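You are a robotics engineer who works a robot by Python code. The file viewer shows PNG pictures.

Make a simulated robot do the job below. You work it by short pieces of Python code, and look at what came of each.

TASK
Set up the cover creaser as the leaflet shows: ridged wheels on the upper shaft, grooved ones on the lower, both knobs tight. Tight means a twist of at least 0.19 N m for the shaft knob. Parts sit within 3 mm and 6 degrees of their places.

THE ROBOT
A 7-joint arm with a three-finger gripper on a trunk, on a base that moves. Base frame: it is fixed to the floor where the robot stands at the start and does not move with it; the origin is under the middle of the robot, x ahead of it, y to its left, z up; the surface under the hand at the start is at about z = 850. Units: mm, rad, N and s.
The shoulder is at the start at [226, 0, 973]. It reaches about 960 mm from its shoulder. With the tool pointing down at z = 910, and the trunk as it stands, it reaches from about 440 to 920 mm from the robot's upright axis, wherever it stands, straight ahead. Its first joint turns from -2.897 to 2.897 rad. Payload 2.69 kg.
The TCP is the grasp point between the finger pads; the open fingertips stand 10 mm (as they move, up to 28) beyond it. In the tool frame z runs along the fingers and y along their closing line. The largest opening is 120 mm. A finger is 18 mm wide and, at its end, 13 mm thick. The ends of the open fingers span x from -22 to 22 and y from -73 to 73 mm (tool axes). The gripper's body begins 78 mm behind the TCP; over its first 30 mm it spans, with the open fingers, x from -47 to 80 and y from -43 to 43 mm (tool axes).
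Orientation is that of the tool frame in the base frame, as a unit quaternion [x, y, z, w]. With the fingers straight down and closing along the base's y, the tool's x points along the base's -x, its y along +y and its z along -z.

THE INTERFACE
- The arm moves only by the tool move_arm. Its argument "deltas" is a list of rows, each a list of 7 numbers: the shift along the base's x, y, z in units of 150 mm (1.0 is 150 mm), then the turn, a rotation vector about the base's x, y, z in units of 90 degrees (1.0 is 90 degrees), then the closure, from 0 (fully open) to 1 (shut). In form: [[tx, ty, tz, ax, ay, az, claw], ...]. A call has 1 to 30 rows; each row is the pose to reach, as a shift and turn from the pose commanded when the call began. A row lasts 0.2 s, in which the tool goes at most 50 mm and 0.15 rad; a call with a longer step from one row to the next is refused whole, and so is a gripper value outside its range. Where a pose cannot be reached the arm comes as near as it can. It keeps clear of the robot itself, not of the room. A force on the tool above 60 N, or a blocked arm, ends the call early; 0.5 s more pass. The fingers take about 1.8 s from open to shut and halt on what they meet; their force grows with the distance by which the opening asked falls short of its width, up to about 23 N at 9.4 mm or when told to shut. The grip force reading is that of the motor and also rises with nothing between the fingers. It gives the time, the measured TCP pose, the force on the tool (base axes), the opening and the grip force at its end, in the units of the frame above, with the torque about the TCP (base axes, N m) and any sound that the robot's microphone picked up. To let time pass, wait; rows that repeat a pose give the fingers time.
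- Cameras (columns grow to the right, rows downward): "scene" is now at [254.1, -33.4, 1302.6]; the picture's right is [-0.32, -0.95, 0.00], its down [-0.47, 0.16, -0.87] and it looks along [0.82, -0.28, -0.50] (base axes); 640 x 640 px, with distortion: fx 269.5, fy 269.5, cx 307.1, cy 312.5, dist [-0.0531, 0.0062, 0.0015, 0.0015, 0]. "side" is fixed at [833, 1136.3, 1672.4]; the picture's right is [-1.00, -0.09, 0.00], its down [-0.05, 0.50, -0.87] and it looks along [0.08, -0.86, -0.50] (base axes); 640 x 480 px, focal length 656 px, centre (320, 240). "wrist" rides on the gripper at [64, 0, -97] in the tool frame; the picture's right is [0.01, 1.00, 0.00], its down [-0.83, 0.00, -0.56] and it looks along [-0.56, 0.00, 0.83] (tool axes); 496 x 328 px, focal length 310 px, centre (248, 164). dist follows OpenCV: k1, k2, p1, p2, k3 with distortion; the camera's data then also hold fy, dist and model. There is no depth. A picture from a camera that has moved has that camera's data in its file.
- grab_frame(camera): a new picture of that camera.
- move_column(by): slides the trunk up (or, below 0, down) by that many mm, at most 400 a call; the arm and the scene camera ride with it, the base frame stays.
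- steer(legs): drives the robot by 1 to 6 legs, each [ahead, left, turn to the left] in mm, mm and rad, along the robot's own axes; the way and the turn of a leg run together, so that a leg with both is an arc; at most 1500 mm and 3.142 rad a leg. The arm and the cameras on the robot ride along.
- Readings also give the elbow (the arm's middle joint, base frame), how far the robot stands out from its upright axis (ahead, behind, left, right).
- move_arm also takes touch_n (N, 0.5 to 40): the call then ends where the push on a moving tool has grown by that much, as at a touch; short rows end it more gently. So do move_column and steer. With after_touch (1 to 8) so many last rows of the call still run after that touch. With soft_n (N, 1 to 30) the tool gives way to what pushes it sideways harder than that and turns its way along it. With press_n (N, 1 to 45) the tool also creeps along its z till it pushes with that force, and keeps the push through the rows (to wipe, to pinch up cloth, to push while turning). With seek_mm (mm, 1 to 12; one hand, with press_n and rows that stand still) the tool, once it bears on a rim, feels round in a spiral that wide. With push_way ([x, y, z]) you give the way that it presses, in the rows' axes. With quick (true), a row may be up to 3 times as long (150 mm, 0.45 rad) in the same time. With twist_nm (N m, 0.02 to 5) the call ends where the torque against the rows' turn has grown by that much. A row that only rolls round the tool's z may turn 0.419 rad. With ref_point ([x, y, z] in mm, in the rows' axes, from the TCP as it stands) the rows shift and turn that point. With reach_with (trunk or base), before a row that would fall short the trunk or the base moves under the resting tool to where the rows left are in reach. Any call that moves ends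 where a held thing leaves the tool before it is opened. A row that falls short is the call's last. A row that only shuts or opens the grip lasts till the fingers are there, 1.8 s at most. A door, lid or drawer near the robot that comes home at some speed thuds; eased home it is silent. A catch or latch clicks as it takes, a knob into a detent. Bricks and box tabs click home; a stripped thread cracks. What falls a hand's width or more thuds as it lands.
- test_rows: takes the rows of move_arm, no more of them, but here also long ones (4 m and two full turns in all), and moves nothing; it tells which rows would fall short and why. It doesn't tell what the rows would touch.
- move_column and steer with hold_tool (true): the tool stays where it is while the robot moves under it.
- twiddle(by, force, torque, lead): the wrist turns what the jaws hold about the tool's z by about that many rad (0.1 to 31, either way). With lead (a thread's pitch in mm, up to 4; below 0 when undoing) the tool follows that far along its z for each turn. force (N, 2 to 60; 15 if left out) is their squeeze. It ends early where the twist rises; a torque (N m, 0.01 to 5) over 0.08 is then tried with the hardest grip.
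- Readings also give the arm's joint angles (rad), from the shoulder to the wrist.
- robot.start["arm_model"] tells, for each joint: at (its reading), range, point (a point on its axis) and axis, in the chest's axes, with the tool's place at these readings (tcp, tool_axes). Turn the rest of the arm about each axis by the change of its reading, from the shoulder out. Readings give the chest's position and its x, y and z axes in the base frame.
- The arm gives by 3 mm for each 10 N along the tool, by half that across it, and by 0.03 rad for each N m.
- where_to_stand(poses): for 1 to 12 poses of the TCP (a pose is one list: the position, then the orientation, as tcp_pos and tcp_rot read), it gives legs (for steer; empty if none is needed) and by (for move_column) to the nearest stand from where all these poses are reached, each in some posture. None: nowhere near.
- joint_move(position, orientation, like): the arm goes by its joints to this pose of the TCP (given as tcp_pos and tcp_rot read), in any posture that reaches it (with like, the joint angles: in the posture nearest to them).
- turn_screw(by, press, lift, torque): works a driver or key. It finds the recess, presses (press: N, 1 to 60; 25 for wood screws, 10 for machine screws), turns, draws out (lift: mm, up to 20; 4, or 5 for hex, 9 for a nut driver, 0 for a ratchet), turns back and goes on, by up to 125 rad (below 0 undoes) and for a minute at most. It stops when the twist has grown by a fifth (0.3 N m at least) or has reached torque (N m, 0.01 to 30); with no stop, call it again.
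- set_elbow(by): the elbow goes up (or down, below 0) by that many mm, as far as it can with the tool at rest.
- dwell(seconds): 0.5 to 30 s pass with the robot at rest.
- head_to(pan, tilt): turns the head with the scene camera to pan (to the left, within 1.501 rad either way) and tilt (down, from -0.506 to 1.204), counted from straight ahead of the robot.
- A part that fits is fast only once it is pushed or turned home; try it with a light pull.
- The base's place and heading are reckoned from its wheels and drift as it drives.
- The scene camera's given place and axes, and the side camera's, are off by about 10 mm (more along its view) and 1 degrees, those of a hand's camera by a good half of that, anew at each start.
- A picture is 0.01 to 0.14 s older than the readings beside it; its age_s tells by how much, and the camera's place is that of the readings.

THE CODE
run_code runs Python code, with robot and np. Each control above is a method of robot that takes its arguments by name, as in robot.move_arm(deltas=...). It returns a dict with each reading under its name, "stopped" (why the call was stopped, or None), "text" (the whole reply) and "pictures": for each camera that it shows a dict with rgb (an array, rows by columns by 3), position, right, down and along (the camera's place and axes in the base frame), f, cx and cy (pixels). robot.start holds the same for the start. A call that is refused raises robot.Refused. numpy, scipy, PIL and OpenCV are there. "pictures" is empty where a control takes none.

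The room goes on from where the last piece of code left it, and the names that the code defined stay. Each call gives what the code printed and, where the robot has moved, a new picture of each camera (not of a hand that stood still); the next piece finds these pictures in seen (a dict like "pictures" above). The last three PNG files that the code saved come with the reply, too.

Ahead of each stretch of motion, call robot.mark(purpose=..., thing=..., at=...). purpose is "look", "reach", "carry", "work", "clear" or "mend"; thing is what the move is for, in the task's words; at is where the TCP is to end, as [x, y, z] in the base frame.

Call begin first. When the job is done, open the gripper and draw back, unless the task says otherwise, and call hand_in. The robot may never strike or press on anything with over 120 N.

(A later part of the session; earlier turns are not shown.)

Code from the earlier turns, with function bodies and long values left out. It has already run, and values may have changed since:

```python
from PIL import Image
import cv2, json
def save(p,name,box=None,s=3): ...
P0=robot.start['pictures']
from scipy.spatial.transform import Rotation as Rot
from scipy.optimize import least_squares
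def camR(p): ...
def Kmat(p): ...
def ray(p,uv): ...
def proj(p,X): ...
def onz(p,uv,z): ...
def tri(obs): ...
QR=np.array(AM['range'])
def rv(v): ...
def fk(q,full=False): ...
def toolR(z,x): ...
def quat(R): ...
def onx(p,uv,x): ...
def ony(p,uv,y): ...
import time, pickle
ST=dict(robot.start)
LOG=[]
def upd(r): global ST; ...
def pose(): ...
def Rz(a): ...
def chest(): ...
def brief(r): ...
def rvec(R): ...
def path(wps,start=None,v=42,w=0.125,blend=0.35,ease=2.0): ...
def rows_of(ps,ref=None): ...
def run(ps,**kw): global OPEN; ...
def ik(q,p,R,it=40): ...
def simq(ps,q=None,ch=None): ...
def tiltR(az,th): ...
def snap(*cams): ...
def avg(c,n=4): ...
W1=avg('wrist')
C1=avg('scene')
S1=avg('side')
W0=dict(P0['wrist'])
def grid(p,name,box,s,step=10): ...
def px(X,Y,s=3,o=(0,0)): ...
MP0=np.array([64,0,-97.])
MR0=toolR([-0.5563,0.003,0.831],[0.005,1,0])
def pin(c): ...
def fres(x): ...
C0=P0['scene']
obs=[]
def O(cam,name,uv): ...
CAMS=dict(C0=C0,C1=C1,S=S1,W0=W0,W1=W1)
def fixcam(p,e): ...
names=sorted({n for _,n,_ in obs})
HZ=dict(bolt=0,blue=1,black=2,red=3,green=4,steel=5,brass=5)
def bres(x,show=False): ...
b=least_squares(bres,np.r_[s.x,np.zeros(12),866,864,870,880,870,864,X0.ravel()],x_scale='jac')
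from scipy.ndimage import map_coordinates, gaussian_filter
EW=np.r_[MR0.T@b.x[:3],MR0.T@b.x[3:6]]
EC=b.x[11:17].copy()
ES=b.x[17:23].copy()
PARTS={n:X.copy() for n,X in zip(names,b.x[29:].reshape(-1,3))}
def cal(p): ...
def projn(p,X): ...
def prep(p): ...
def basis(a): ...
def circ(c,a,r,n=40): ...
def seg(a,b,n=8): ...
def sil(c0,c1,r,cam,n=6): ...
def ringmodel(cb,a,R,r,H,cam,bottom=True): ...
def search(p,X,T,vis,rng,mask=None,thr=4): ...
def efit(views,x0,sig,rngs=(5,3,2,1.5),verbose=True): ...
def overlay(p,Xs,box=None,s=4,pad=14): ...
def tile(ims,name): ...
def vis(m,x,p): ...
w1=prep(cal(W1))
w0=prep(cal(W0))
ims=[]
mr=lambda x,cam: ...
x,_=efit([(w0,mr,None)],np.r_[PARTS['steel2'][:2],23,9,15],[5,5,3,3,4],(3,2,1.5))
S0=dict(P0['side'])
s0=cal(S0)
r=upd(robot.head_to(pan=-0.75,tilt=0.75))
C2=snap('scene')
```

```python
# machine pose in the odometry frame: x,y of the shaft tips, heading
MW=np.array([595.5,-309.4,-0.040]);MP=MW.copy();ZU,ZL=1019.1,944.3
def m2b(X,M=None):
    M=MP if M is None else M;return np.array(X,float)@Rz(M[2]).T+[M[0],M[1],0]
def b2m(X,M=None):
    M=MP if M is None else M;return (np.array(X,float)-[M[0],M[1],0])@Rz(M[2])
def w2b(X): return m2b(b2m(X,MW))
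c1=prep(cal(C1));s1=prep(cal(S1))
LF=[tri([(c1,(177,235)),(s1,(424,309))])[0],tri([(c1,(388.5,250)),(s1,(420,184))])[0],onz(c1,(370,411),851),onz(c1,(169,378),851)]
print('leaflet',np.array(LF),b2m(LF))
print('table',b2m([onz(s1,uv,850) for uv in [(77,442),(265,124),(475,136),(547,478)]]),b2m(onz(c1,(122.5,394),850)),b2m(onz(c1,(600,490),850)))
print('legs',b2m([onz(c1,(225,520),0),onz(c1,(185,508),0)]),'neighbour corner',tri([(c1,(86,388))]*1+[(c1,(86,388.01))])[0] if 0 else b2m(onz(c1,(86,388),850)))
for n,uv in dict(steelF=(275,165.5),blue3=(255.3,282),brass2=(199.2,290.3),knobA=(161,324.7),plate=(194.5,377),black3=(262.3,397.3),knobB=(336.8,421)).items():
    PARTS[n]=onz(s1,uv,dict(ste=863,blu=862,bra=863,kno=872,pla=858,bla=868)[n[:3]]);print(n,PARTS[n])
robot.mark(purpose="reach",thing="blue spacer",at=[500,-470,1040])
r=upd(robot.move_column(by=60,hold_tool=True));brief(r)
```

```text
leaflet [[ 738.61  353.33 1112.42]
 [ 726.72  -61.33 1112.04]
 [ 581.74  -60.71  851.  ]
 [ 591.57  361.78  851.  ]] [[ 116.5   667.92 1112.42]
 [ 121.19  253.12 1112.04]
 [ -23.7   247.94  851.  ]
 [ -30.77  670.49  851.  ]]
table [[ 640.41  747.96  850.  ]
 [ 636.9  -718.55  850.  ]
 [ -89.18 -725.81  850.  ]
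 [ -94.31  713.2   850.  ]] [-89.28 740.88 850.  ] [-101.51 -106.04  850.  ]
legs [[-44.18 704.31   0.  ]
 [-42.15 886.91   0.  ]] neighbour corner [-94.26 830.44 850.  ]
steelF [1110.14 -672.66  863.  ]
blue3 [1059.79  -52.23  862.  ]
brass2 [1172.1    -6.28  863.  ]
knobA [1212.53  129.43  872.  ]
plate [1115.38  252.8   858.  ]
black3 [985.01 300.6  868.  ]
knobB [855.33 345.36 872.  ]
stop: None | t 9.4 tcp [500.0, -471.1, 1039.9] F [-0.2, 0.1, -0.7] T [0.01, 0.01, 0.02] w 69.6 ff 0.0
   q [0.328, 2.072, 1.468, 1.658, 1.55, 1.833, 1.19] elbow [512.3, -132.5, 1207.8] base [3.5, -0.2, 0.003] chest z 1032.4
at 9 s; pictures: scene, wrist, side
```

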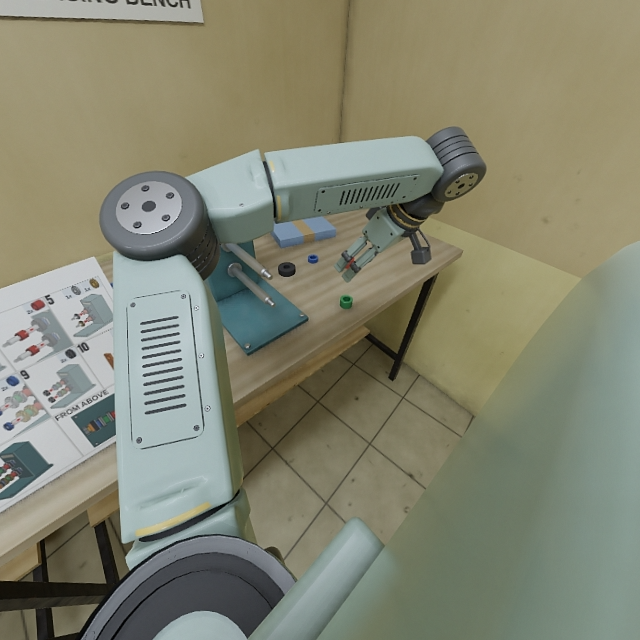

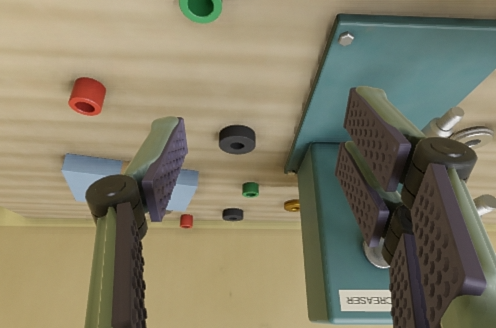

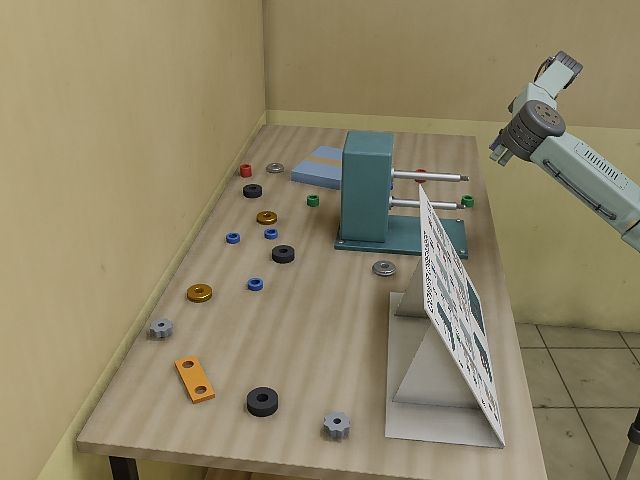

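```python
S2=snap('side');C3=snap('scene')
tile([np.array(Image.fromarray(a['rgb']).crop((590,380,640,480)).resize((300,600),Image.BICUBIC)) for a in (S1,S2)],'a.png')
def boxd(P,lo,hi): 
    d=np.maximum(np.maximum(np.array(lo)-P,P-np.array(hi)),0);return np.linalg.norm(d,axis=1)
def obst(Pm):
    o={}
    o['table']=boxd(Pm,[-95,-730,810],[640,1800,850])
    o['housing']=boxd(Pm,[180,-68,850],[300,68,1095])
    o['baseplate']=boxd(Pm,[-15,-92,850],[310,92,864])
    o['shaftU']=boxd(Pm,[0,0,ZU],[180,0,ZU])-SHR;o['shaftL']=boxd(Pm,[0,0,ZL],[180,0,ZL])-SHR
    a=np.array([-28,851.]);bb=np.array([120,1114.]);L=np.linalg.norm(bb-a);u=(bb-a)/L;q=Pm[:,[0,2]]-a
    o['leaflet']=np.minimum(boxd(np.c_[q@u,q@[u[1],-u[0]],Pm[:,1]],[0,-2,246],[L,4,672]),boxd(Pm,[40,280,850],[170,640,1000]))
    o['wall']=np.minimum(645-Pm[:,0],Pm[:,1]+745)
    o['paper']=boxd(Pm,[270,-470,850],[465,-235,880])
    return o
SHR=9
def spheres(q,ch,o):
    cp,cR=ch;p,R,pts,ax=fk(q,True);S=[]
    for t in np.linspace(0,340,9): S.append((pts[1]+ax[2]*t,48,'upper'))
    for t in(-25,25): S.append((pts[3]+ax[3]*t,58,'elbow'))
    for t in np.linspace(40,340,9): S.append((pts[5]-ax[4]*t,42,'fore'))
    for t in(-15,15): S.append((pts[5]+ax[5]*t,42,'wrist'))
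    for t in(40,70,100): S.append((pts[5]+ax[6]*t,40,'flange'))
    for xx in(-15,15):
        for yy in(-30,0,30):
            for zz in(-91,-115): S.append((p+R@[xx,yy,zz],14,'palm'))
    S+=[(p+R@[-36,0,-92],12,'box'),(p+R@[-36,0,-112],12,'box'),(p+R@[64,0,-97],19,'cam')]
    for xx,sg in((0,-1),(13,1),(-13,1)): S.append((p+R@[xx,sg*(o/2+11),-26],12,'knuckle'))
    return np.array([cp+cR@s[0] for s in S]),np.array([s[1] for s in S]),[s[2] for s in S]
def clear(q,ch,o,M=None):
    P,r,nm=spheres(q,ch,o);out=[]
    for k,d in obst(b2m(P,M)).items():
        d=d-r
        for g in (('upper','elbow','fore','wrist'),('flange','palm','box','cam','knuckle')):
            j=min((i for i in range(len(nm)) if nm[i] in g),key=lambda i:d[i]);out.append((d[j],k,nm[j]))
    return out
def check(ps,q=None,ch=None,lim=45,M=None,chs=None,label=''):
    q=np.array(ST['joint angles']) if q is None else q;ch=ch or chest();best={};em=0;qs=[]
    for i,(p,R,o) in enumerate(ps):
        if chs: ch=chs[i]
        q,e=ik(q,ch[1].T@(p-ch[0]),ch[1].T@R);em=max(em,e);qs.append(q)
        for d,k,n in clear(q,ch,o,M):
            if d<best.get((k,n),(lim,))[0]: best[(k,n)]=(round(float(d)),i)
    qs=np.array(qs);mg=np.minimum(qs-QR[:,0],QR[:,1]-qs).min(0);np.set_printoptions(precision=2)
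    print(label,'n',len(ps),'err %.1f'%em,'q',q,'margin',mg,'maxstep %.2f'%(np.abs(np.diff(qs,axis=0)).max() if len(qs)>1 else 0),'elbow',(ch[0]+ch[1]@fk(q,True)[2][3]).round(0),best);return q
def chof(x,y,h,z=1032.): return np.array([x,y,z])+Rz(h)@[121.7,-1,0],Rz(h)
def insR(th,roll=np.pi/2,M=None):
    """tool for threading; roll 0: camera up, pi/2: camera on the right"""
    M=MP if M is None else M;a=Rz(M[2])@[1,0,0];out=Rz(M[2])@[0,-np.sin(roll),np.cos(roll)]
    return toolR(a*np.cos(th)-out*np.sin(th),out)
A=(-135,-590,-0.04);p,R=pose();x0=np.array(ST['robot x, y, heading'])
q=check([(p,R,70)]*20,chs=[chof(*(x0+(np.array(A)-x0)*t)) for t in np.linspace(.05,1,20)],label='drive');chA=chof(*A)
bl=np.r_[PARTS['blue1'][:2],850];Rv=tiltR(-0.04,0)
ps=path([(bl+[-30,0,110],Rv,70),(bl+[0,0,29],Rv,60)],start=(p,R,70));q=check(ps,q,chA,label='pick')
for z in (ZL,ZU):
    R0=insR(0);R1=insR(np.radians(33));g=np.array([0,0,24.]);g1=np.array([8,0,27.])
    ps2=path([(bl+[-10,0,90],Rv,30),([560,-480,z+20],rv(.7*rvec(R0@Rv.T))@Rv,30),(m2b([-40,0,z])-R0@g,R0,30)],start=ps[-1]);q2=check(ps2,q,chA,label='carry')
    ps3=path([(m2b([50,0,z])-R0@g,R0,30),(m2b([55,0,z])-R1@g1,R1,40),(m2b([165,0,z])-R1@g1,R1,30)],start=ps2[-1]);q3=check(ps3,q2,chA,label='thread')
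    ps4=path([(m2b([-40,0,z])-R1@g1,R1,30)],start=ps3[-1]);q3=check(ps4,q3,chA,label='back')
```

```text
drive n 20 err 0.0 q [-1.36  1.45  0.83  2.21  1.63  1.88  2.37] margin [1.5  0.08 1.14 0.19 1.24 0.12 0.63] maxstep 0.10 elbow [ 202. -258. 1013.] {}
pick n 11 err 0.1 q [-0.42  1.59  1.3   0.77  1.75  1.77  2.8 ] margin [1.53 0.5  1.26 0.38 1.11 0.11 0.2 ] maxstep 0.25 elbow [ 433. -498. 1048.] {('table', 'knuckle'): (43, 10)}
carry n 22 err 0.1 q [-1.87  0.36  0.97  2.24  1.95  0.98  2.05] margin [0.99 0.51 1.27 0.2  0.84 0.17 0.2 ] maxstep 0.21 elbow [  77. -453.  702.] {}
thread n 12 err 17.1 q [ 0.59  1.2  -1.57  1.88  2.86  0.7   3.  ] margin [1.02 0.94 0.89 0.34 0.   0.98 0.  ] maxstep 2.08 elbow [ 378. -769.  901.] {('shaftL', 'knuckle'): (6, 3), ('baseplate', 'knuckle'): (36, 7), ('shaftU', 'knuckle'): (27, 5), ('table', 'wrist'): (25, 9), ('table', 'palm'): (41, 11), ('baseplate', 'palm'): (27, 11), ('shaftL', 'box'): (7, 9), ('table', 'fore'): (20, 11), ('baseplate', 'wrist'): (38, 11), ('housing', 'knuckle'): (44, 11)}
back n 7 err 16.5 q [ 0.67  1.22 -1.77  2.47  2.82  1.24  2.98] margin [2.18 0.92 0.8  0.09 0.   0.77 0.  ] maxstep 0.13 elbow [ 363. -792.  901.] {('table', 'fore'): (22, 0), ('table', 'palm'): (41, 0), ('baseplate', 'wrist'): (45, 0), ('baseplate', 'palm'): (27, 0), ('shaftU', 'knuckle'): (35, 3), ('shaftL', 'box'): (7, 0), ('table', 'wrist'): (26, 1), ('shaftL', 'knuckle'): (10, 2), ('baseplate', 'knuckle'): (40, 3)}
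carry n 22 err 0.0 q [-1.69  0.53  0.77  2.27  1.99  1.03  1.82] margin [1.18 0.51 1.27 0.22 0.87 0.17 0.2 ] maxstep 0.20 elbow [  95. -395.  734.] {}
thread n 12 err 189.9 q [ 0.56  1.25 -1.49  1.9   2.86  0.73  3.  ] margin [1.2  0.91 1.   0.27 0.   0.89 0.  ] maxstep 1.19 elbow [ 388. -765.  920.] {('shaftU', 'knuckle'): (-7, 6), ('shaftL', 'knuckle'): (0, 6), ('table', 'knuckle'): (40, 7), ('baseplate', 'knuckle'): (26, 7), ('table', 'fore'): (42, 11), ('housing', 'knuckle'): (43, 11)}
back n 7 err 103.8 q [ 0.71  1.05 -1.59  2.52  2.86  1.33  2.7 ] margin [2.16 0.88 0.93 0.05 0.   0.68 0.  ] maxstep 0.30 elbow [ 339. -785.  851.] {('table', 'fore'): (43, 0), ('shaftU', 'knuckle'): (1, 1), ('shaftL', 'knuckle'): (9, 1)}
at 9 s; pictures: a.png
```

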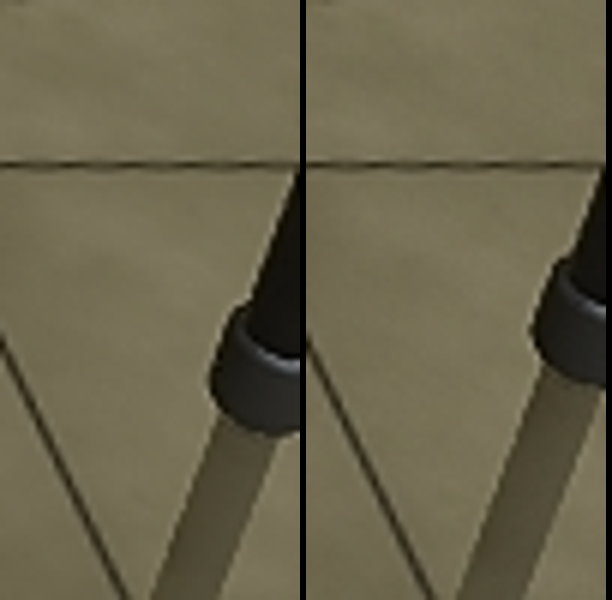

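```python
def wrap(a): return (a+np.pi)%(2*np.pi)-np.pi
def aik(p,R,sw):
    """analytic IK in chest axes; sw: swivel, 0 elbow up, + to the left; returns list of q"""
    S=np.array([100.,0,0]);Wc=p-235.4*R[:,2];d=Wc-S;D=np.linalg.norm(d);l=np.hypot(360,35.3);b=np.arctan2(35.3,360)
    if D>2*l-.01: return []
    half=np.arccos(D/(2*l));q4=2*half+2*b;u=d/D;up=np.array([0,0,1.])-u*u[2];up/=np.linalg.norm(up);lf=np.cross(up,u)
    e=np.cos(sw)*up+np.sin(sw)*lf;a3=u*np.cos(half+b)+e*np.sin(half+b);a4=np.cross(e,u)
    q2=np.arccos(-a3[2]);q1=-np.arctan2(a3[1],a3[0]);R12=rv([0,0,-q1])@rv([0,-q2,0]);v=R12.T@a4
    q3=np.arctan2(-v[0],-v[1]);R4=R12@rv([0,0,-q3])@rv([0,-q4,0]);M=R4.T@R@np.diag([-1,1,-1.]);out=[]
    z=M@[0,0,-1.]
    for sg in(1,-1):
        q6=sg*np.arccos(np.clip(-z[2],-1,1));q5=-np.arctan2(sg*z[1],sg*z[0]);N=(rv([0,0,-q5])@rv([0,-q6,0])).T@M;q7=-np.arctan2(N[1,0],N[0,0])
        q=np.array([q1,q2,q3,q4,q5,q6,q7])
        if np.all(q>QR[:,0])and np.all(q<QR[:,1]): out.append(q)
    return out
def aikb(p,R,sw,ch=None):
    ch=ch or chest();return aik(ch[1].T@(np.array(p)-ch[0]),ch[1].T@R,sw)
def swivel(q):
    _,_,pts,_=fk(q,True);u=pts[5]-pts[1];u/=np.linalg.norm(u);up=np.array([0,0,1.])-u*u[2];up/=np.linalg.norm(up);e=pts[3]-pts[1];return np.arctan2(e@np.cross(up,u),e@up)
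qn=np.array(ST['joint angles']);print(qn,aikb(*pose(),swivel(qn)),swivel(qn))
def simpath(ps,q,ch):
    qs=[];em=0
    for p,R,o in ps:
        q,e=ik(q,ch[1].T@(p-ch[0]),ch[1].T@R,12);qs.append(q);em=max(em,e)
    return np.array(qs),em
np.set_printoptions(precision=2)
for A in [(-135,-590,-.04),(-180,-560,-.04),(-200,-480,-.04),(-260,-350,-.04),(-120,-620,.35)]:
  chA=chof(*A);print('STAND',A)
  for z in (ZL,ZU):
    st=(m2b([-40,0,z])-R0@g,R0,30)
    ps3=path([(m2b([50,0,z])-R0@g,R0,30),(m2b([55,0,z])-R1@g1,R1,40),(m2b([165,0,z])-R1@g1,R1,30),(m2b([-30,0,z])-R1@g1,R1,30)],start=st,v=30,w=.1)
    for sw in np.radians([-100,-70,60,75,100]):
        for qq in aikb(st[0],st[1],sw,chA):
            qs,em=simpath(ps3,qq,chA);mg=np.minimum(qs-QR[:,0],QR[:,1]-qs).min()
            if em<1 and mg>.03: print(' z',z,'sw',round(np.degrees(sw)),qq,'mg %.2f'%mg,'step %.2f'%np.abs(np.diff(qs,axis=0)).max(),'min|q6| %.2f'%np.abs(qs[:,5]).min(),'sw end %.0f'%np.degrees(swivel(qs[-1])))
```

```text
[0.33 2.07 1.47 1.66 1.55 1.83 1.19] [array([0.34, 2.07, 1.47, 1.65, 1.55, 1.84, 1.19]), array([ 0.34,  2.07,  1.47,  1.65, -1.59, -1.84, -1.95])] 1.2463989375110835
STAND (-135, -590, -0.04)
 z 944.3 sw 60 [-1.98  1.91  2.03  2.24  1.25 -0.59  1.84] mg 0.12 step 0.18 min|q6| 0.59 sw end 53
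 z 944.3 sw 75 [-2.07  1.7   1.9   2.24  1.21 -0.37  2.01] mg 0.12 step 0.17 min|q6| 0.38 sw end 60
 z 944.3 sw 100 [-2.16  1.31  1.71  2.24 -0.24 -0.1  -2.61] mg 0.12 step 0.16 min|q6| 0.11 sw end 130
 z 1019.1 sw 100 [-2.14  1.4   1.53  2.27 -0.76 -0.19 -2.26] mg 0.08 step 0.16 min|q6| 0.20 sw end 133
STAND (-180, -560, -0.04)
 z 944.3 sw -100 [ 0.29  1.31 -1.71  2.22 -0.3  -1.94 -0.05] mg 0.09 step 0.15 min|q6| 0.66 sw end -94
 z 944.3 sw -70 [ 0.17  1.77 -1.94  2.22  0.13 -1.98  0.45] mg 0.05 step 0.13 min|q6| 0.80 sw end -62
 z 944.3 sw 60 [-1.83  1.91  2.03  2.22  1.02 -0.64  2.02] mg 0.16 step 0.17 min|q6| 0.63 sw end 54
 z 944.3 sw 75 [-1.92  1.7   1.9   2.22  0.91 -0.44  2.27] mg 0.19 step 0.16 min|q6| 0.45 sw end 64
 z 944.3 sw 100 [-2.01  1.31  1.71  2.22  0.07 -0.23 -2.92] mg 0.08 step 0.16 min|q6| 0.24 sw end 114
 z 1019.1 sw -100 [ 0.27  1.4  -1.53  2.25 -0.17 -1.97 -0.15] mg 0.06 step 0.16 min|q6| 0.66 sw end -100
 z 1019.1 sw -70 [ 0.23  1.87 -1.76  2.25  0.26 -1.95  0.36] mg 0.08 step 0.14 min|q6| 0.70 sw end -68
 z 1019.1 sw 75 [-1.96  1.79  1.72  2.25  0.66 -0.36  2.36] mg 0.04 step 0.16 min|q6| 0.37 sw end 54
 z 1019.1 sw 100 [-1.98  1.4   1.53  2.25 -0.39 -0.29 -2.63] mg 0.16 step 0.17 min|q6| 0.30 sw end 118
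STAND (-200, -480, -0.04)
 z 944.3 sw -100 [ 0.56  1.31 -1.74  2.34 -0.32 -1.79 -0.06] mg 0.18 step 0.16 min|q6| 0.48 sw end -93
 z 944.3 sw -70 [ 0.43  1.78 -1.95  2.34  0.02 -1.86  0.43] mg 0.17 step 0.14 min|q6| 0.64 sw end -64
 z 944.3 sw 60 [-1.67  1.92  2.04  2.34  0.72 -0.81  2.29] mg 0.18 step 0.14 min|q6| 0.78 sw end 61
 z 944.3 sw 75 [-1.76  1.7   1.91  2.34  0.61 -0.66  2.57] mg 0.16 step 0.16 min|q6| 0.66 sw end 75
 z 1019.1 sw -100 [ 0.54  1.39 -1.54  2.37 -0.14 -1.82 -0.15] mg 0.14 step 0.16 min|q6| 0.49 sw end -98
 z 1019.1 sw -70 [ 0.5   1.88 -1.74  2.37  0.18 -1.81  0.35] mg 0.14 step 0.15 min|q6| 0.52 sw end -70
 z 1019.1 sw 75 [-1.82  1.8   1.71  2.37  0.34 -0.59  2.66] mg 0.14 step 0.16 min|q6| 0.59 sw end 68
 z 1019.1 sw 100 [-1.84  1.39  1.54  2.37 -0.15 -0.54 -2.85] mg 0.06 step 0.17 min|q6| 0.55 sw end 107
STAND (-260, -350, -0.04)
 z 944.3 sw -100 [ 0.98  1.31 -1.74  2.32 -0.29 -1.36 -0.06] mg 0.27 step 0.17 min|q6| 0.09 sw end -95
 z 944.3 sw -70 [ 0.85  1.78 -1.95  2.32 -0.15 -1.46  0.42] mg 0.27 step 0.16 min|q6| 0.16 sw end -74
 z 944.3 sw 60 [-1.23  1.92  2.04  2.32  0.37 -1.11  2.49] mg 0.16 step 0.13 min|q6| 1.03 sw end 66
 z 944.3 sw 75 [-1.33  1.7   1.91  2.32  0.35 -1.03  2.75] mg 0.10 step 0.14 min|q6| 0.96 sw end 80
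 z 1019.1 sw -100 [ 0.95  1.4  -1.54  2.36 -0.08 -1.39 -0.15] mg 0.23 step 0.17 min|q6| 0.11 sw end -95
 z 1019.1 sw -70 [ 0.92  1.88 -1.75  2.36  0.04 -1.4   0.34] mg 0.23 step 0.16 min|q6| 0.13 sw end -79
 z 1019.1 sw 60 [-1.33  2.03  1.83  2.36  0.17 -1.01  2.54] mg 0.13 step 0.13 min|q6| 0.94 sw end 60
 z 1019.1 sw 75 [-1.38  1.8   1.71  2.36  0.11 -0.97  2.83] mg 0.06 step 0.15 min|q6| 0.91 sw end 75
STAND (-120, -620, 0.35)
 z 944.3 sw 60 [-1.55  1.93  2.04  2.37  1.03 -0.67  2.08] mg 0.04 step 0.15 min|q6| 0.68 sw end 58
 z 944.3 sw 75 [-1.65  1.7   1.92  2.37  0.91 -0.47  2.33] mg 0.04 step 0.16 min|q6| 0.48 sw end 68
 z 944.3 sw 100 [-1.76  1.31  1.76  2.37  0.08 -0.25 -2.91] mg 0.04 step 0.17 min|q6| 0.26 sw end 116
at 9 s; pictures: none, as the robot has not moved
```

```python
def leg_to(x,y,h):
    x0,y0,h0=ST['robot x, y, heading'];d=(Rz(-h0)@[x-x0,y-y0,0])[:2];t=wrap(h-h0)
    if abs(t)>1e-3: V=np.array([[np.sin(t),np.cos(t)-1],[1-np.cos(t),np.sin(t)]])/t;d=np.linalg.solve(V,d)
    return [float(d[0]),float(d[1]),float(t)]
A=(-144,-646,0.25);print(leg_to(*A))
Wa=avg('wrist',2)
r=upd(robot.steer(legs=[leg_to(*A)],hold_tool=True));brief(r)
r=upd(robot.head_to(pan=0.0,tilt=0.5))
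Wb=avg('wrist',2)
```

```text
[-228.37750331877874, -623.6147803933677, 0.2469999999999999]
noise 1.3171795996728275
stop: None | t 23.0 tcp [509.9, -474.8, 1039.5] F [-1.0, 0.1, 0.0] T [0.02, 0.01, 0.02] w 69.6 ff 0.1
   q [-1.1, 1.557, 0.916, 2.18, 1.597, 1.754, 2.356] elbow [188.2, -244.3, 1045.7] base [-143.0, -644.9, 0.234] chest z 1030.8
noise 1.3405400799078344
at 24 s; pictures: scene, wrist, side
```

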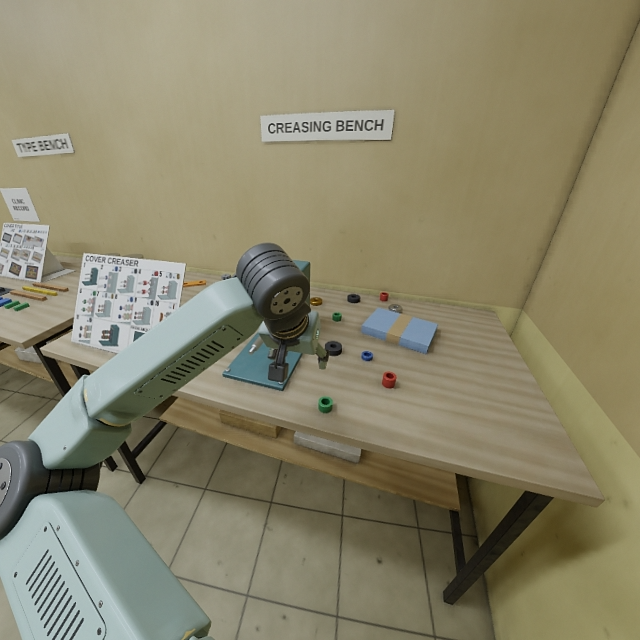

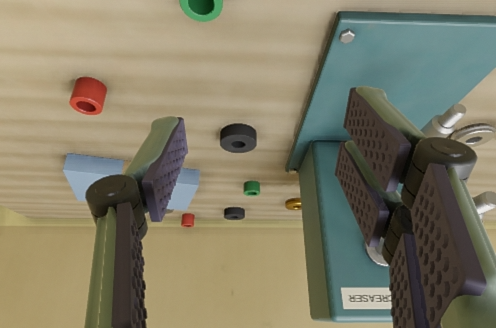

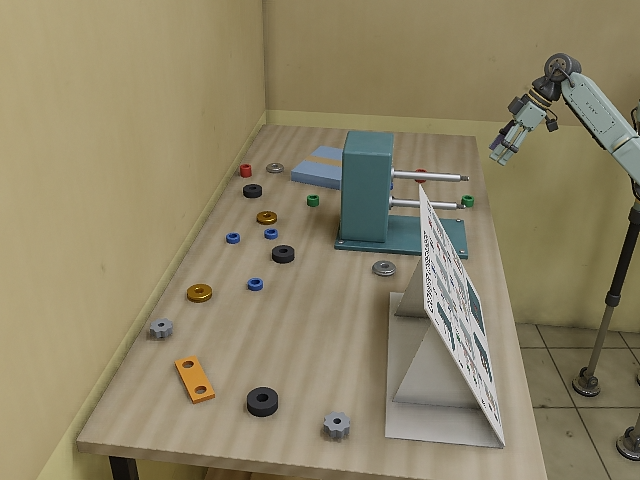

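```python
def tipz(w): return np.interp(w,[0,20,35,50,70,90,105,120],[27.5,28,28,27.5,25.5,21,16.5,10])
def mount():
    return MP0+MR0@EW[:3],MR0@rv(EW[3:])
def toolof(p):
    R=camR(p)@MR0.T;return p['position']-R@MP0,R
def fmask(w,dil=4,extra=None):
    mp,mR=mount();m=np.zeros((328,496),np.uint8);tz=tipz(w)
    def hull(P):
        c=(np.array(P,float)-mp)@mR;c[:,2]=np.maximum(c[:,2],8);cv2.fillConvexPoly(m,cv2.convexHull(pin(c).round().astype(np.int32)),1)
    for x0,sg in((0,-1),(13,1),(-13,1)):
        hull([[x0+a,sg*(w/2+1+b),z] for a in(-9,9) for b,z in((0,tz),(13,tz),(0,tz-50),(18,tz-50))])
        hull([[x0+a,sg*(w/2+13+10*np.cos(t)),tz-54+10*np.sin(t)] for a in(-11,11) for t in np.arange(8)*np.pi/4])
        hull([[x0+a,sg*(y+b),z] for a in(-9,9) for b in(0,18) for y,z in((w/2+1,tz-54),(14,-78))])
    if extra is not None: hull(extra)
    return cv2.dilate(m,np.ones((2*dil+1,2*dil+1),np.uint8))>0
def armmask(p,st=None):
    st=st or ST;P,r,_=spheres(np.array(st['joint angles']),(np.array(st['chest position']),Rz(st['robot x, y, heading'][2])),st['width'])
    pt,Rt=np.array(st['tcp_pos']),Rot.from_quat(st['tcp_rot']).as_matrix();w=st['width']
    ex=[pt+Rt@[x,sg*(w/2+7),z] for x,sg in((0,-1),(13,1),(-13,1)) for z in(-60,-40,-10,5,20)]
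    P=np.r_[P,ex];r=np.r_[r,[13]*len(ex)];m=np.zeros(p['rgb'].shape[:2],np.uint8);dirs=Rot.random(60,random_state=1).apply([0,0,1.])
    for c,rr in zip(P,r):
        X=c+dirs*(rr+6);d=(X-p['position'])@p['_R'];X=X[(d[:,2]>20)&(np.hypot(d[:,0],d[:,1])<2.2*d[:,2])]
        if len(X)>2: cv2.fillConvexPoly(m,cv2.convexHull(projn(p,X).round().astype(np.int32)),1)
    return m>0
DN=['bx0','bx1','by','bz','hx0','hx1','hy','hz','ls','rt','rs','xc','rc','zl','zu']
DIM=dict(zip(DN,[-10,302,89,861,180,292,66,1093,20,5.5,9,174,19,ZL,ZU]))
def hit(P,cam,lo,hi):
    d=cam-P;d=np.where(np.abs(d)<1e-9,1e-9,d);t0=(np.array(lo)-P)/d;t1=(np.array(hi)-P)/d
    a=np.minimum(t0,t1).max(1);b=np.maximum(t0,t1).min(1);return (a<b)&(b>0.002)&(a<1)
STACK={'U':[],'L':[]}
def machine(M,D,cam,parts=('base','housing','shaft'),stack=None):
    c=b2m(cam,M);L=[];ex=np.array([1.,0,0]);stack=stack or {'U':[],'L':[]}
    def add(P,T,v=None): L.append((P,T,np.ones(len(P),bool) if v is None else v))
    if 'base' in parts:
        add(*seg([D['bx0'],-D['by']+8,850],[D['bx0'],D['by']-8,850],14))
        for sg in(1,-1):
            near=c[1]*sg>D['by']+5;z=850 if near else D['bz'];add(*seg([D['bx0']+8,sg*D['by'],z],[D['bx1']-8,sg*D['by'],z],20))
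    if 'housing' in parts:
        for sg in(1,-1):
            x=D['hx1'] if c[1]*sg>D['hy'] else D['hx0'];add(*seg([x,sg*D['hy'],890],[x,sg*D['hy'],D['hz']-10],16))
        x=D['hx1'] if c[2]>D['hz'] else D['hx0'];add(*seg([x,-D['hy']+8,D['hz']],[x,D['hy']-8,D['hz']],10))
    if 'shaft' in parts:
        for k,z in(('L',D['zl']),('U',D['zu'])):
            xe=D['xc']-sum(h for h,_ in stack[k]);o=np.array([0,0,z])
            P,T=sil(o+ex*(D['ls']+3),o+ex*max(xe-3,D['ls']+4),D['rs'],c,14);add(P,T,np.full(len(P),xe>D['ls']+8))
            add(*sil(o+ex*2,o+ex*(D['ls']-2),D['rt'],c,5))
            P,T,N=circ(o,ex,D['rt'],20);add(P,T,(((c-P)*N).sum(1)<0))
            P,T,N=circ(o+ex*D['xc'],ex,D['rc'],24);add(P,T,(((c-P)*N).sum(1)<0)&(len(stack[k])==0)&(np.abs((c-P)/np.linalg.norm(c-P,axis=1)[:,None]@ex)>.2))
    P=np.concatenate([l[0] for l in L]);T=np.concatenate([l[1] for l in L]);v=np.concatenate([l[2] for l in L])
    v&=~hit(P,c,[D['hx0']+1,-D['hy']+1,855],[D['hx1']-1,D['hy']-1,D['hz']-1])
    d=c-P
    for k,z in(('L',D['zl']),('U',D['zu'])):
        segs=[(1,D['ls'],D['rt']),(D['ls'],D['xc'],D['rs'])];x=D['xc']
        for h,r in stack[k]: segs.append((x-h,x,r+2));x-=h
        for xa,xb,r in segs:
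            ta=(xa-P[:,0])/d[:,0];tb=(xb-P[:,0])/d[:,0];lo=np.clip(np.minimum(ta,tb),0.012,1);hi=np.clip(np.maximum(ta,tb),0,1);q=P[:,1:]-[0,z]
            t=np.clip(-(q*d[:,1:]).sum(1)/(d[:,1:]**2).sum(1),lo,np.maximum(hi,lo));v&=~((hi>lo)&(np.linalg.norm(q+t[:,None]*d[:,1:],axis=1)<r-.1))
    return m2b(P,M),T@Rz(M[2]).T,v
Cb=avg('scene',2)
st0=dict(robot.start);st1=[l for l in LOG if l['time']<9][-1];st2=[l for l in LOG if l['time']<12][-1]
def lazy(p,f):
    q=prep(p)
    def g(x):
        o=fixcam(q,f(x));o['_R']=np.array([o['right'],o['down'],o['along']]).T;return o
    return g
# rough drift from the wrist pictures
(pa,Ra),(pb,Rb)=toolof(Wa),toolof(Wb);dh=rvec(Rb@Ra.T)[2];MP=np.r_[(pb+Rz(dh)@(np.r_[MW[:2],0]-pa))[:2],MW[2]+dh];print(MP)
Df=lambda x:dict(zip(DN,x[6:21]))
mA=lambda x,c:machine(x[:3],Df(x),c);mB=lambda x,c:machine(x[3:6],Df(x),c)
leafS=np.zeros((480,640),np.uint8);cv2.fillConvexPoly(leafS,np.array([[417,180],[482,288],[480,330],[415,330]]),1)
W0['width']=120
V=[(lazy(W0,lambda x:EW),mA,fmask(120)),(lazy(W1,lambda x:EW),mA,fmask(70)),(lazy(Wb,lambda x:EW),mB,fmask(70)),
 (lazy(C0,lambda x:x[21:27]),mA,armmask(prep(cal(C0)),st0)),(lazy(C2,lambda x:x[21:27]),mA,armmask(prep(cal(C2)),st1)),(lazy(C3,lambda x:x[21:27]),mA,armmask(prep(cal(C3)),st2)),
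 (lazy(Cb,lambda x:x[21:27]),mB,armmask(prep(cal(Cb)))),(lazy(S1,lambda x:x[27:33]),mA,leafS>0)]
x0=np.r_[MW,MP,[DIM[k] for k in DN],EC,ES];sig=np.r_[5,5,.02,5,5,.02,[5,5,4,1,5,5,5,5,2,1,1,4,2,3,3],[3,3,3,.005,.005,.005]*2]
t=time.time();x,ms=efit(V,x0,sig,(4,3,2,1.5));print(time.time()-t)
np.set_printoptions(precision=3);print(x[:6],{k:round(v,1) for k,v in Df(x).items()},x[21:27],x[27:])
def show(V,x,idx,name,s=3):
    ims=[]
    for i in idx:
        c,m,k=V[i];p=c(x) if callable(c) else c;X=vis(m,x,p);uv=projn(p,X);h,w=p['rgb'].shape[:2];ok=(uv[:,0]>0)&(uv[:,0]<w-1)&(uv[:,1]>0)&(uv[:,1]<h-1)&((X-p['position'])@p['_R'][:,2]>5);X=X[ok];uv=uv[ok]
        if k is not None: X=X[~k[uv[:,1].astype(int),uv[:,0].astype(int)]]
        ims.append(overlay(p,[X],s=s))
    tile(ims,name)
show(V,x,[1,0],'a.png');show(V,x,[3,5,7],'b.png',4);save(seen['side'],'c.png',(480,30,640,480),3)
```

```text
noise 1.1073091988669326
[ 606.17 -315.54   -0.06]
  fit n 866 med|r| 0.19 inl 0.82
89.65315818786621
[ 602.132 -307.801   -0.043  610.843 -312.914   -0.052] {'bx0': np.float64(-13.8), 'bx1': np.float64(302.0), 'by': np.float64(87.4), 'bz': np.float64(860.1), 'hx0': np.float64(181.3), 'hx1': np.float64(291.7), 'hy': np.float64(69.5), 'hz': np.float64(1090.3), 'ls': np.float64(20.0), 'rt': np.float64(3.3), 'rs': np.float64(9.6), 'xc': np.float64(169.4), 'rc': np.float64(19.7), 'zl': np.float64(939.3), 'zu': np.float64(1014.6)} [ 5.245  3.404  5.515 -0.01  -0.011 -0.009] [ 9.053 -1.121 21.587 -0.006  0.007  0.   ]
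at 24 s; pictures: a.png, b.png, c.png
```

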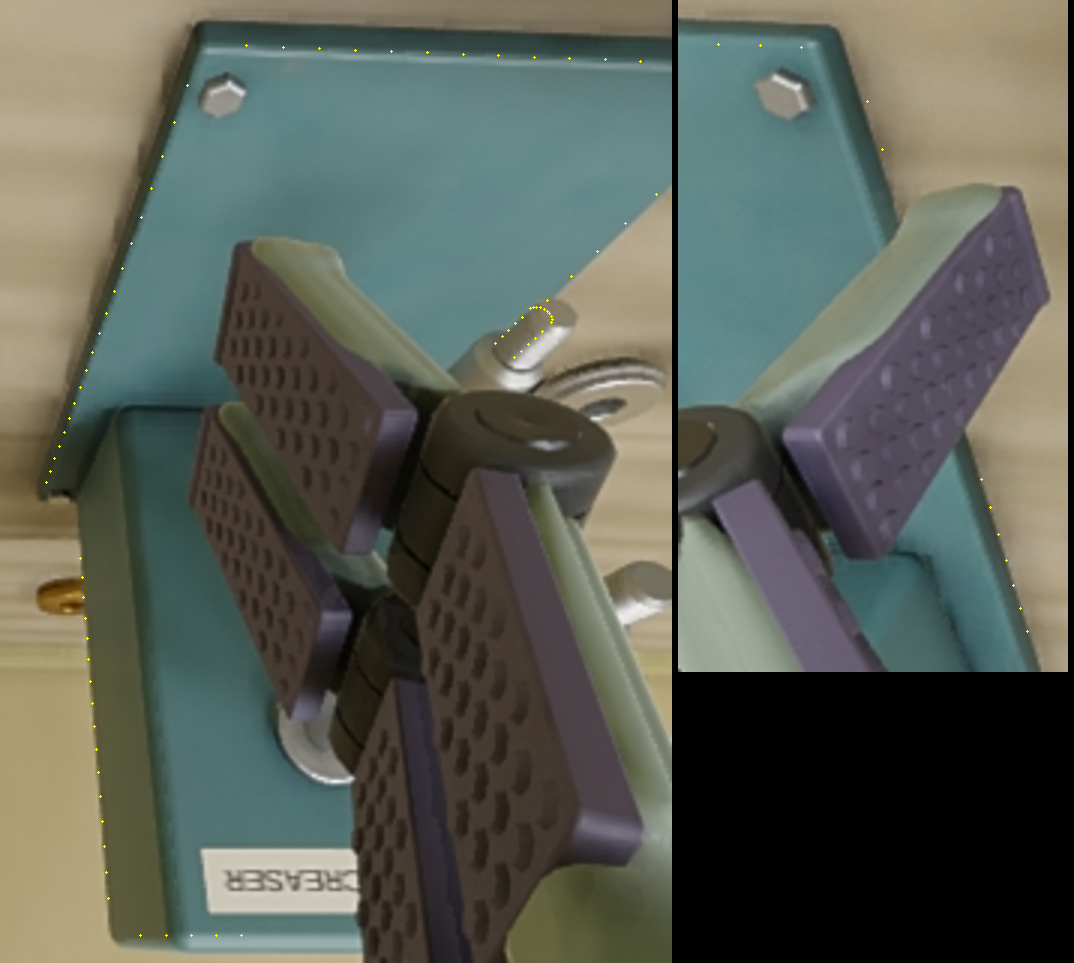

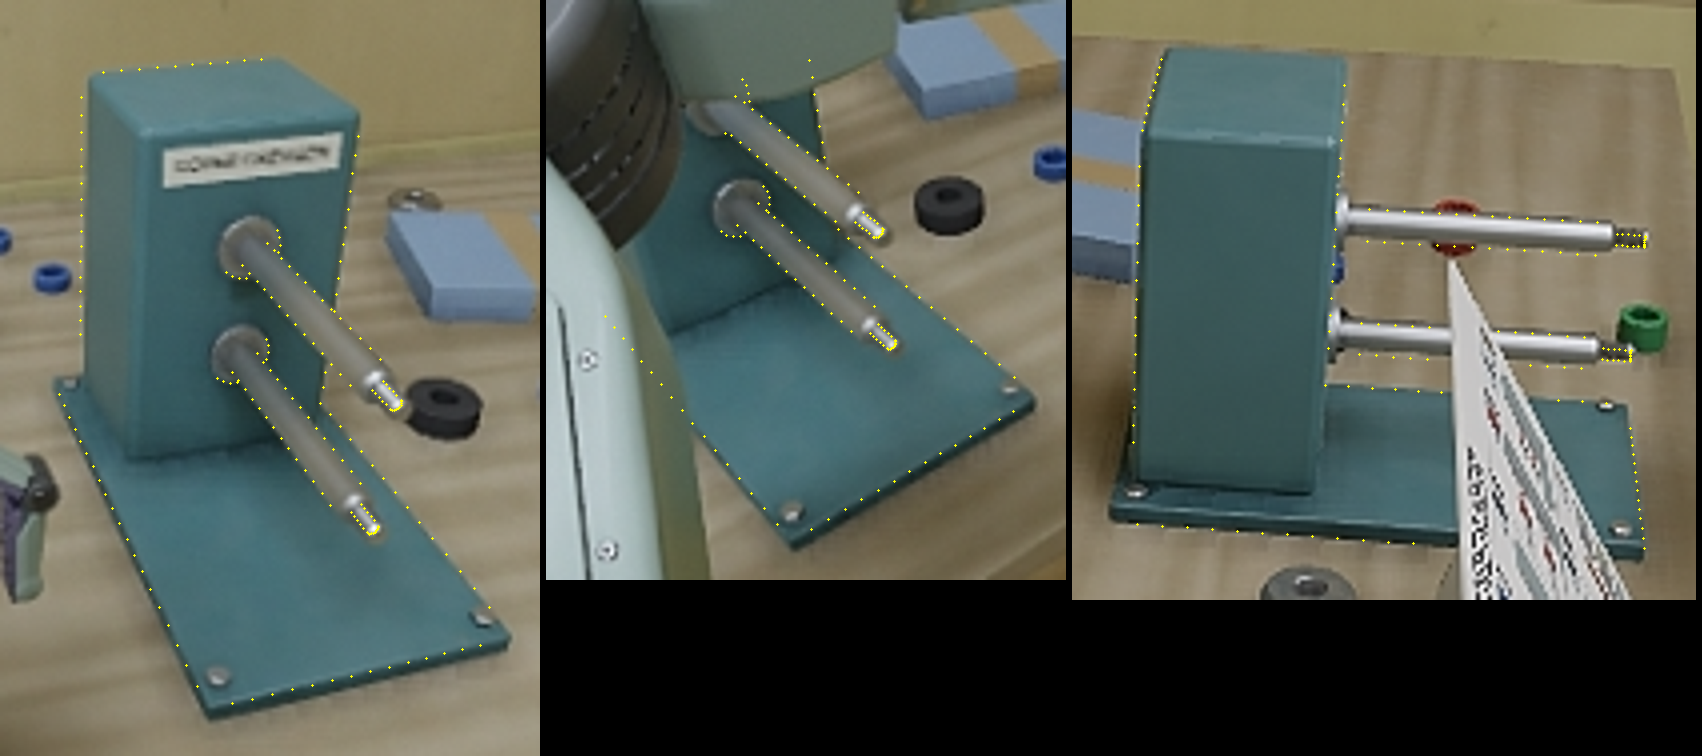

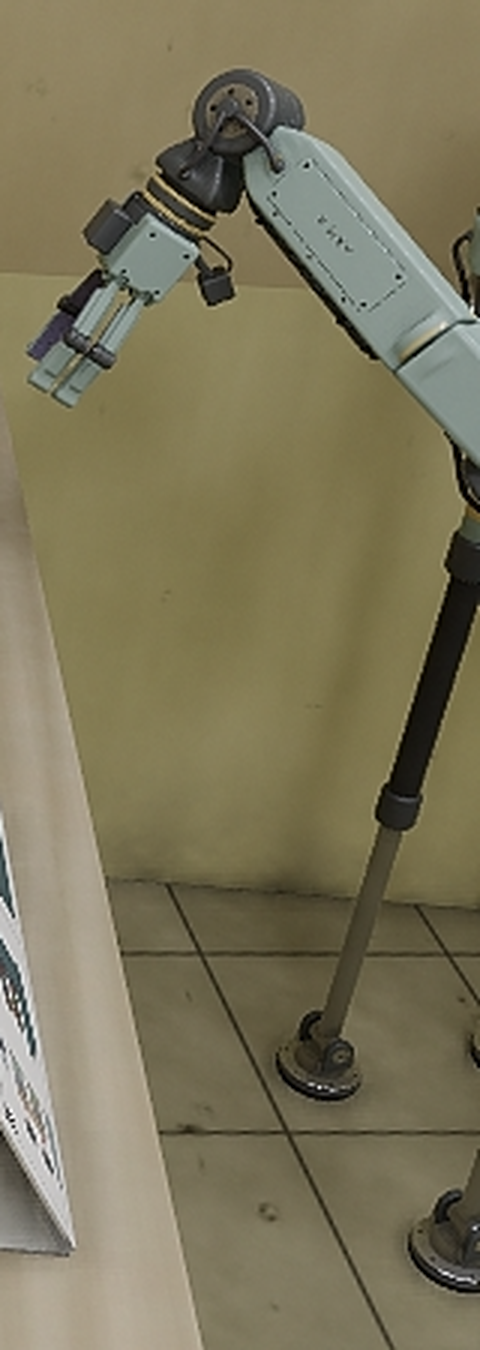

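```python
def chroma(p):
    p=prep(p);im=gaussian_filter(p['rgb'].astype(float),(0.5,0.5,0));f=(im[...,2]-im[...,0])/(im[...,2]+im[...,0]+25)
    p['_im']=np.repeat((np.clip(f,-.14,.14)*150)[...,None],3,2);return p
def lazyp(q,f):
    R0=q['_R'];p0=q['position']
    def g(x):
        e=f(x);o=dict(q);o['position']=p0+R0@e[:3];o['_R']=R0@rv(e[3:6]);return o
    return g
_machine=machine
def machine(M,D,cam,parts=('base','housing','shaft'),stack=None): return _machine(M,D,cam,parts,stack)
def tealpts(D,c):
    L=[seg([D['bx0'],-D['by']+8,850.5],[D['bx0'],D['by']-8,850.5],14)]
    for sg in(1,-1):
        z=850.5 if c[1]*sg>D['by']+8 else D['bz']-1;L.append(seg([D['bx0']+8,sg*D['by'],z],[D['bx0']+200,sg*D['by'],z],16))
        x=D['hx1']-2 if c[1]*sg>D['hy'] else D['hx0']+3;L.append(seg([x,sg*D['hy'],950],[x,sg*D['hy'],D['hz']-10],12))
    x=D['hx1']-2 if c[2]>D['hz'] else D['hx0']+3;L.append(seg([x,-D['hy']+8,D['hz']],[x,D['hy']-8,D['hz']],10))
    return np.concatenate([l[0] for l in L]),np.concatenate([l[1] for l in L])
def teal(M,D,cam):
    P,T=tealpts(D,b2m(cam,M));return m2b(P,M),T@Rz(M[2]).T,np.ones(len(P),bool)
DIM.update(bx0=-20,by=90,rt=6,rs=9,xc=174)
TN=['bx0','by','bz','hx0','hx1','hy','hz']
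Df=lambda x:{**DIM,**dict(zip(TN,x[6:13]))}
mA=lambda x,c:teal(x[:3],Df(x),c);mB=lambda x,c:teal(x[3:6],Df(x),c)
fw=lambda x:np.r_[MR0.T@x[25:28],MR0.T@x[28:31]];fc=lambda x:x[13:19];fs=lambda x:x[19:25]
V=[(lazyp(chroma(W0),fw),mA,fmask(120)),(lazyp(chroma(W1),fw),mA,fmask(70)),(lazyp(chroma(Wb),fw),mB,fmask(70)),
 (lazyp(chroma(C0),fc),mA,armmask(prep(cal(C0)),st0)),(lazyp(chroma(C2),fc),mA,armmask(prep(cal(C2)),st1)),(lazyp(chroma(C3),fc),mA,armmask(prep(cal(C3)),st2)),
 (lazyp(chroma(Cb),fc),mB,armmask(prep(cal(Cb)))),(lazyp(chroma(S1),fs),mA,leafS>0)]
x=np.r_[MW,MP,[DIM[k] for k in TN],EC,ES,b.x[:11],b.x[23:29],b.x[29:]];x0=x.copy()
LC={k:lazyp(prep(p),{'C':fc,'S':fs,'W':fw}[k[0]]) for k,p in CAMS.items()}
iU,iL=names.index('tipU'),names.index('tipL')
def pres(x):
    cams={k:f(x) for k,f in LC.items()};X=x[42:].reshape(-1,3);out=[]
    for c,n,uv in obs: out+=list((projn(cams[c],X[names.index(n)][None])[0]-uv)/(0.7 if c[0]=='W' else 0.4))
    for n,Xn in zip(names,X):
        for k,j in HZ.items():
            if n.startswith(k): out.append((Xn[2]-x[36+j])/0.5)
    out+=list((x[36:42]-[865,862,868,878,870,862.5])/[3,1,1,1,1,1])
    return np.r_[out,(X[iU,:2]-x[:2])/.2,(X[iL,:2]-x[:2])/.2,fres(x[25:36])/1.2,x[28:31]/0.012,x[13:16]/10,x[16:19]/0.018,x[19:22]/12,x[22:25]/0.018,(x[6:13]-x0[6:13])/[8,5,1,3,5,5,5]]
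t=time.time()
for rng in (6,3,2):
    ms=[search(c(x),*m(x,c(x)['position']),rng,k) for c,m,k in V]
    def eres(x):
        o=[]
        for (c,m,k),(e,n,ok,wg) in zip(V,ms):
            p=c(x);X=m(x,p['position'])[0];o.append(((projn(p,X[ok])-e[ok])*n[ok]).sum(1))
        return np.concatenate(o)
    def full(x):
        r=eres(x);return np.r_[np.sign(r)*np.sqrt(np.log1p((r/(rng*.3))**2)+1e-12),pres(x)]
    x=least_squares(full,x,x_scale='jac',max_nfev=6).x;print(np.median(np.abs(eres(x))),time.time()-t)
np.set_printoptions(precision=3);print(x[:6],{k:round(float(v),1) for k,v in Df(x).items()},x[13:19],x[19:25],x[25:36],x[36:42],sep='\n');np.set_printoptions(precision=1)
for n,Xn in zip(names,x[42:].reshape(-1,3)): print(n,Xn,b2m(Xn,x[:3]))
show(V,x,[1,0],'a.png');show(V,x,[3,6,7],'b.png',4);XB=x.copy()
```

```text
0.23395784901369024 5.791536808013916
0.1533542838641629 10.499892473220825
0.11965210263333495 16.133724689483643
[ 598.936 -309.114   -0.042  607.026 -314.077   -0.052]
{'bx0': -14.8, 'bx1': 302.0, 'by': 87.7, 'bz': 862.4, 'hx0': 179.3, 'hx1': 293.3, 'hy': 66.5, 'hz': 1094.9, 'ls': 20.0, 'rt': 6.0, 'rs': 9.0, 'xc': 174.0, 'rc': 19.0, 'zl': 944.3, 'zu': 1019.1}
[ 5.961 -3.505  3.831 -0.016 -0.01  -0.011]
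[ 6.113 11.942 17.429  0.001  0.011 -0.009]
[ 2.437 -7.578 -2.596 -0.004  0.006  0.006 10.25  25.464 46.877  8.557  1.436]
[864.223 861.345 867.196 877.025 869.179 863.682]
black1 [ 784.8 -493.2  867.1] [ 193.5 -176.1  867.1]
black2 [1022.  -181.9  867.1] [417.3 144.9 867.1]
blackF [1154.6 -513.4  867.1] [ 563.8 -180.7  867.1]
blue1 [ 778.3 -596.7  861.3] [ 191.3 -279.8  861.3]
blue2 [1066.1 -281.4  861.4] [465.6  47.4 861.4]
blueF [1155.6 -250.1  861.1] [553.7  82.4 861.1]
boltBL [ 890.1 -243.6  864. ] [288.2  77.7 864. ]
boltFL [ 602.4 -232.6  864.5] [  0.3  76.6 864.5]
boltFR [ 596.2 -388.5  864.2] [  0.6 -79.4 864.2]
brass1 [1089.2 -358.7  863.7] [492.  -28.9 863.7]
green1 [ 981.  -471.8  869.1] [ 388.6 -146.4  869.1]
green2 [ 559.  -515.9  869.1] [ -31.1 -208.3  869.1]
red2 [ 680.3 -663.   876.9] [  96.2 -350.1  876.9]
redF [1198.5 -638.5  876.9] [ 612.9 -303.8  876.9]
steel2 [ 784.3 -149.2  864. ] [178.4 167.6 864. ]
tipL [ 599.  -309.2  944.1] [  0.1  -0.1 944.1]
tipU [ 598.8 -309.2 1019.3] [  -0.1   -0.1 1019.3]
at 24 s; pictures: a.png, b.png
```

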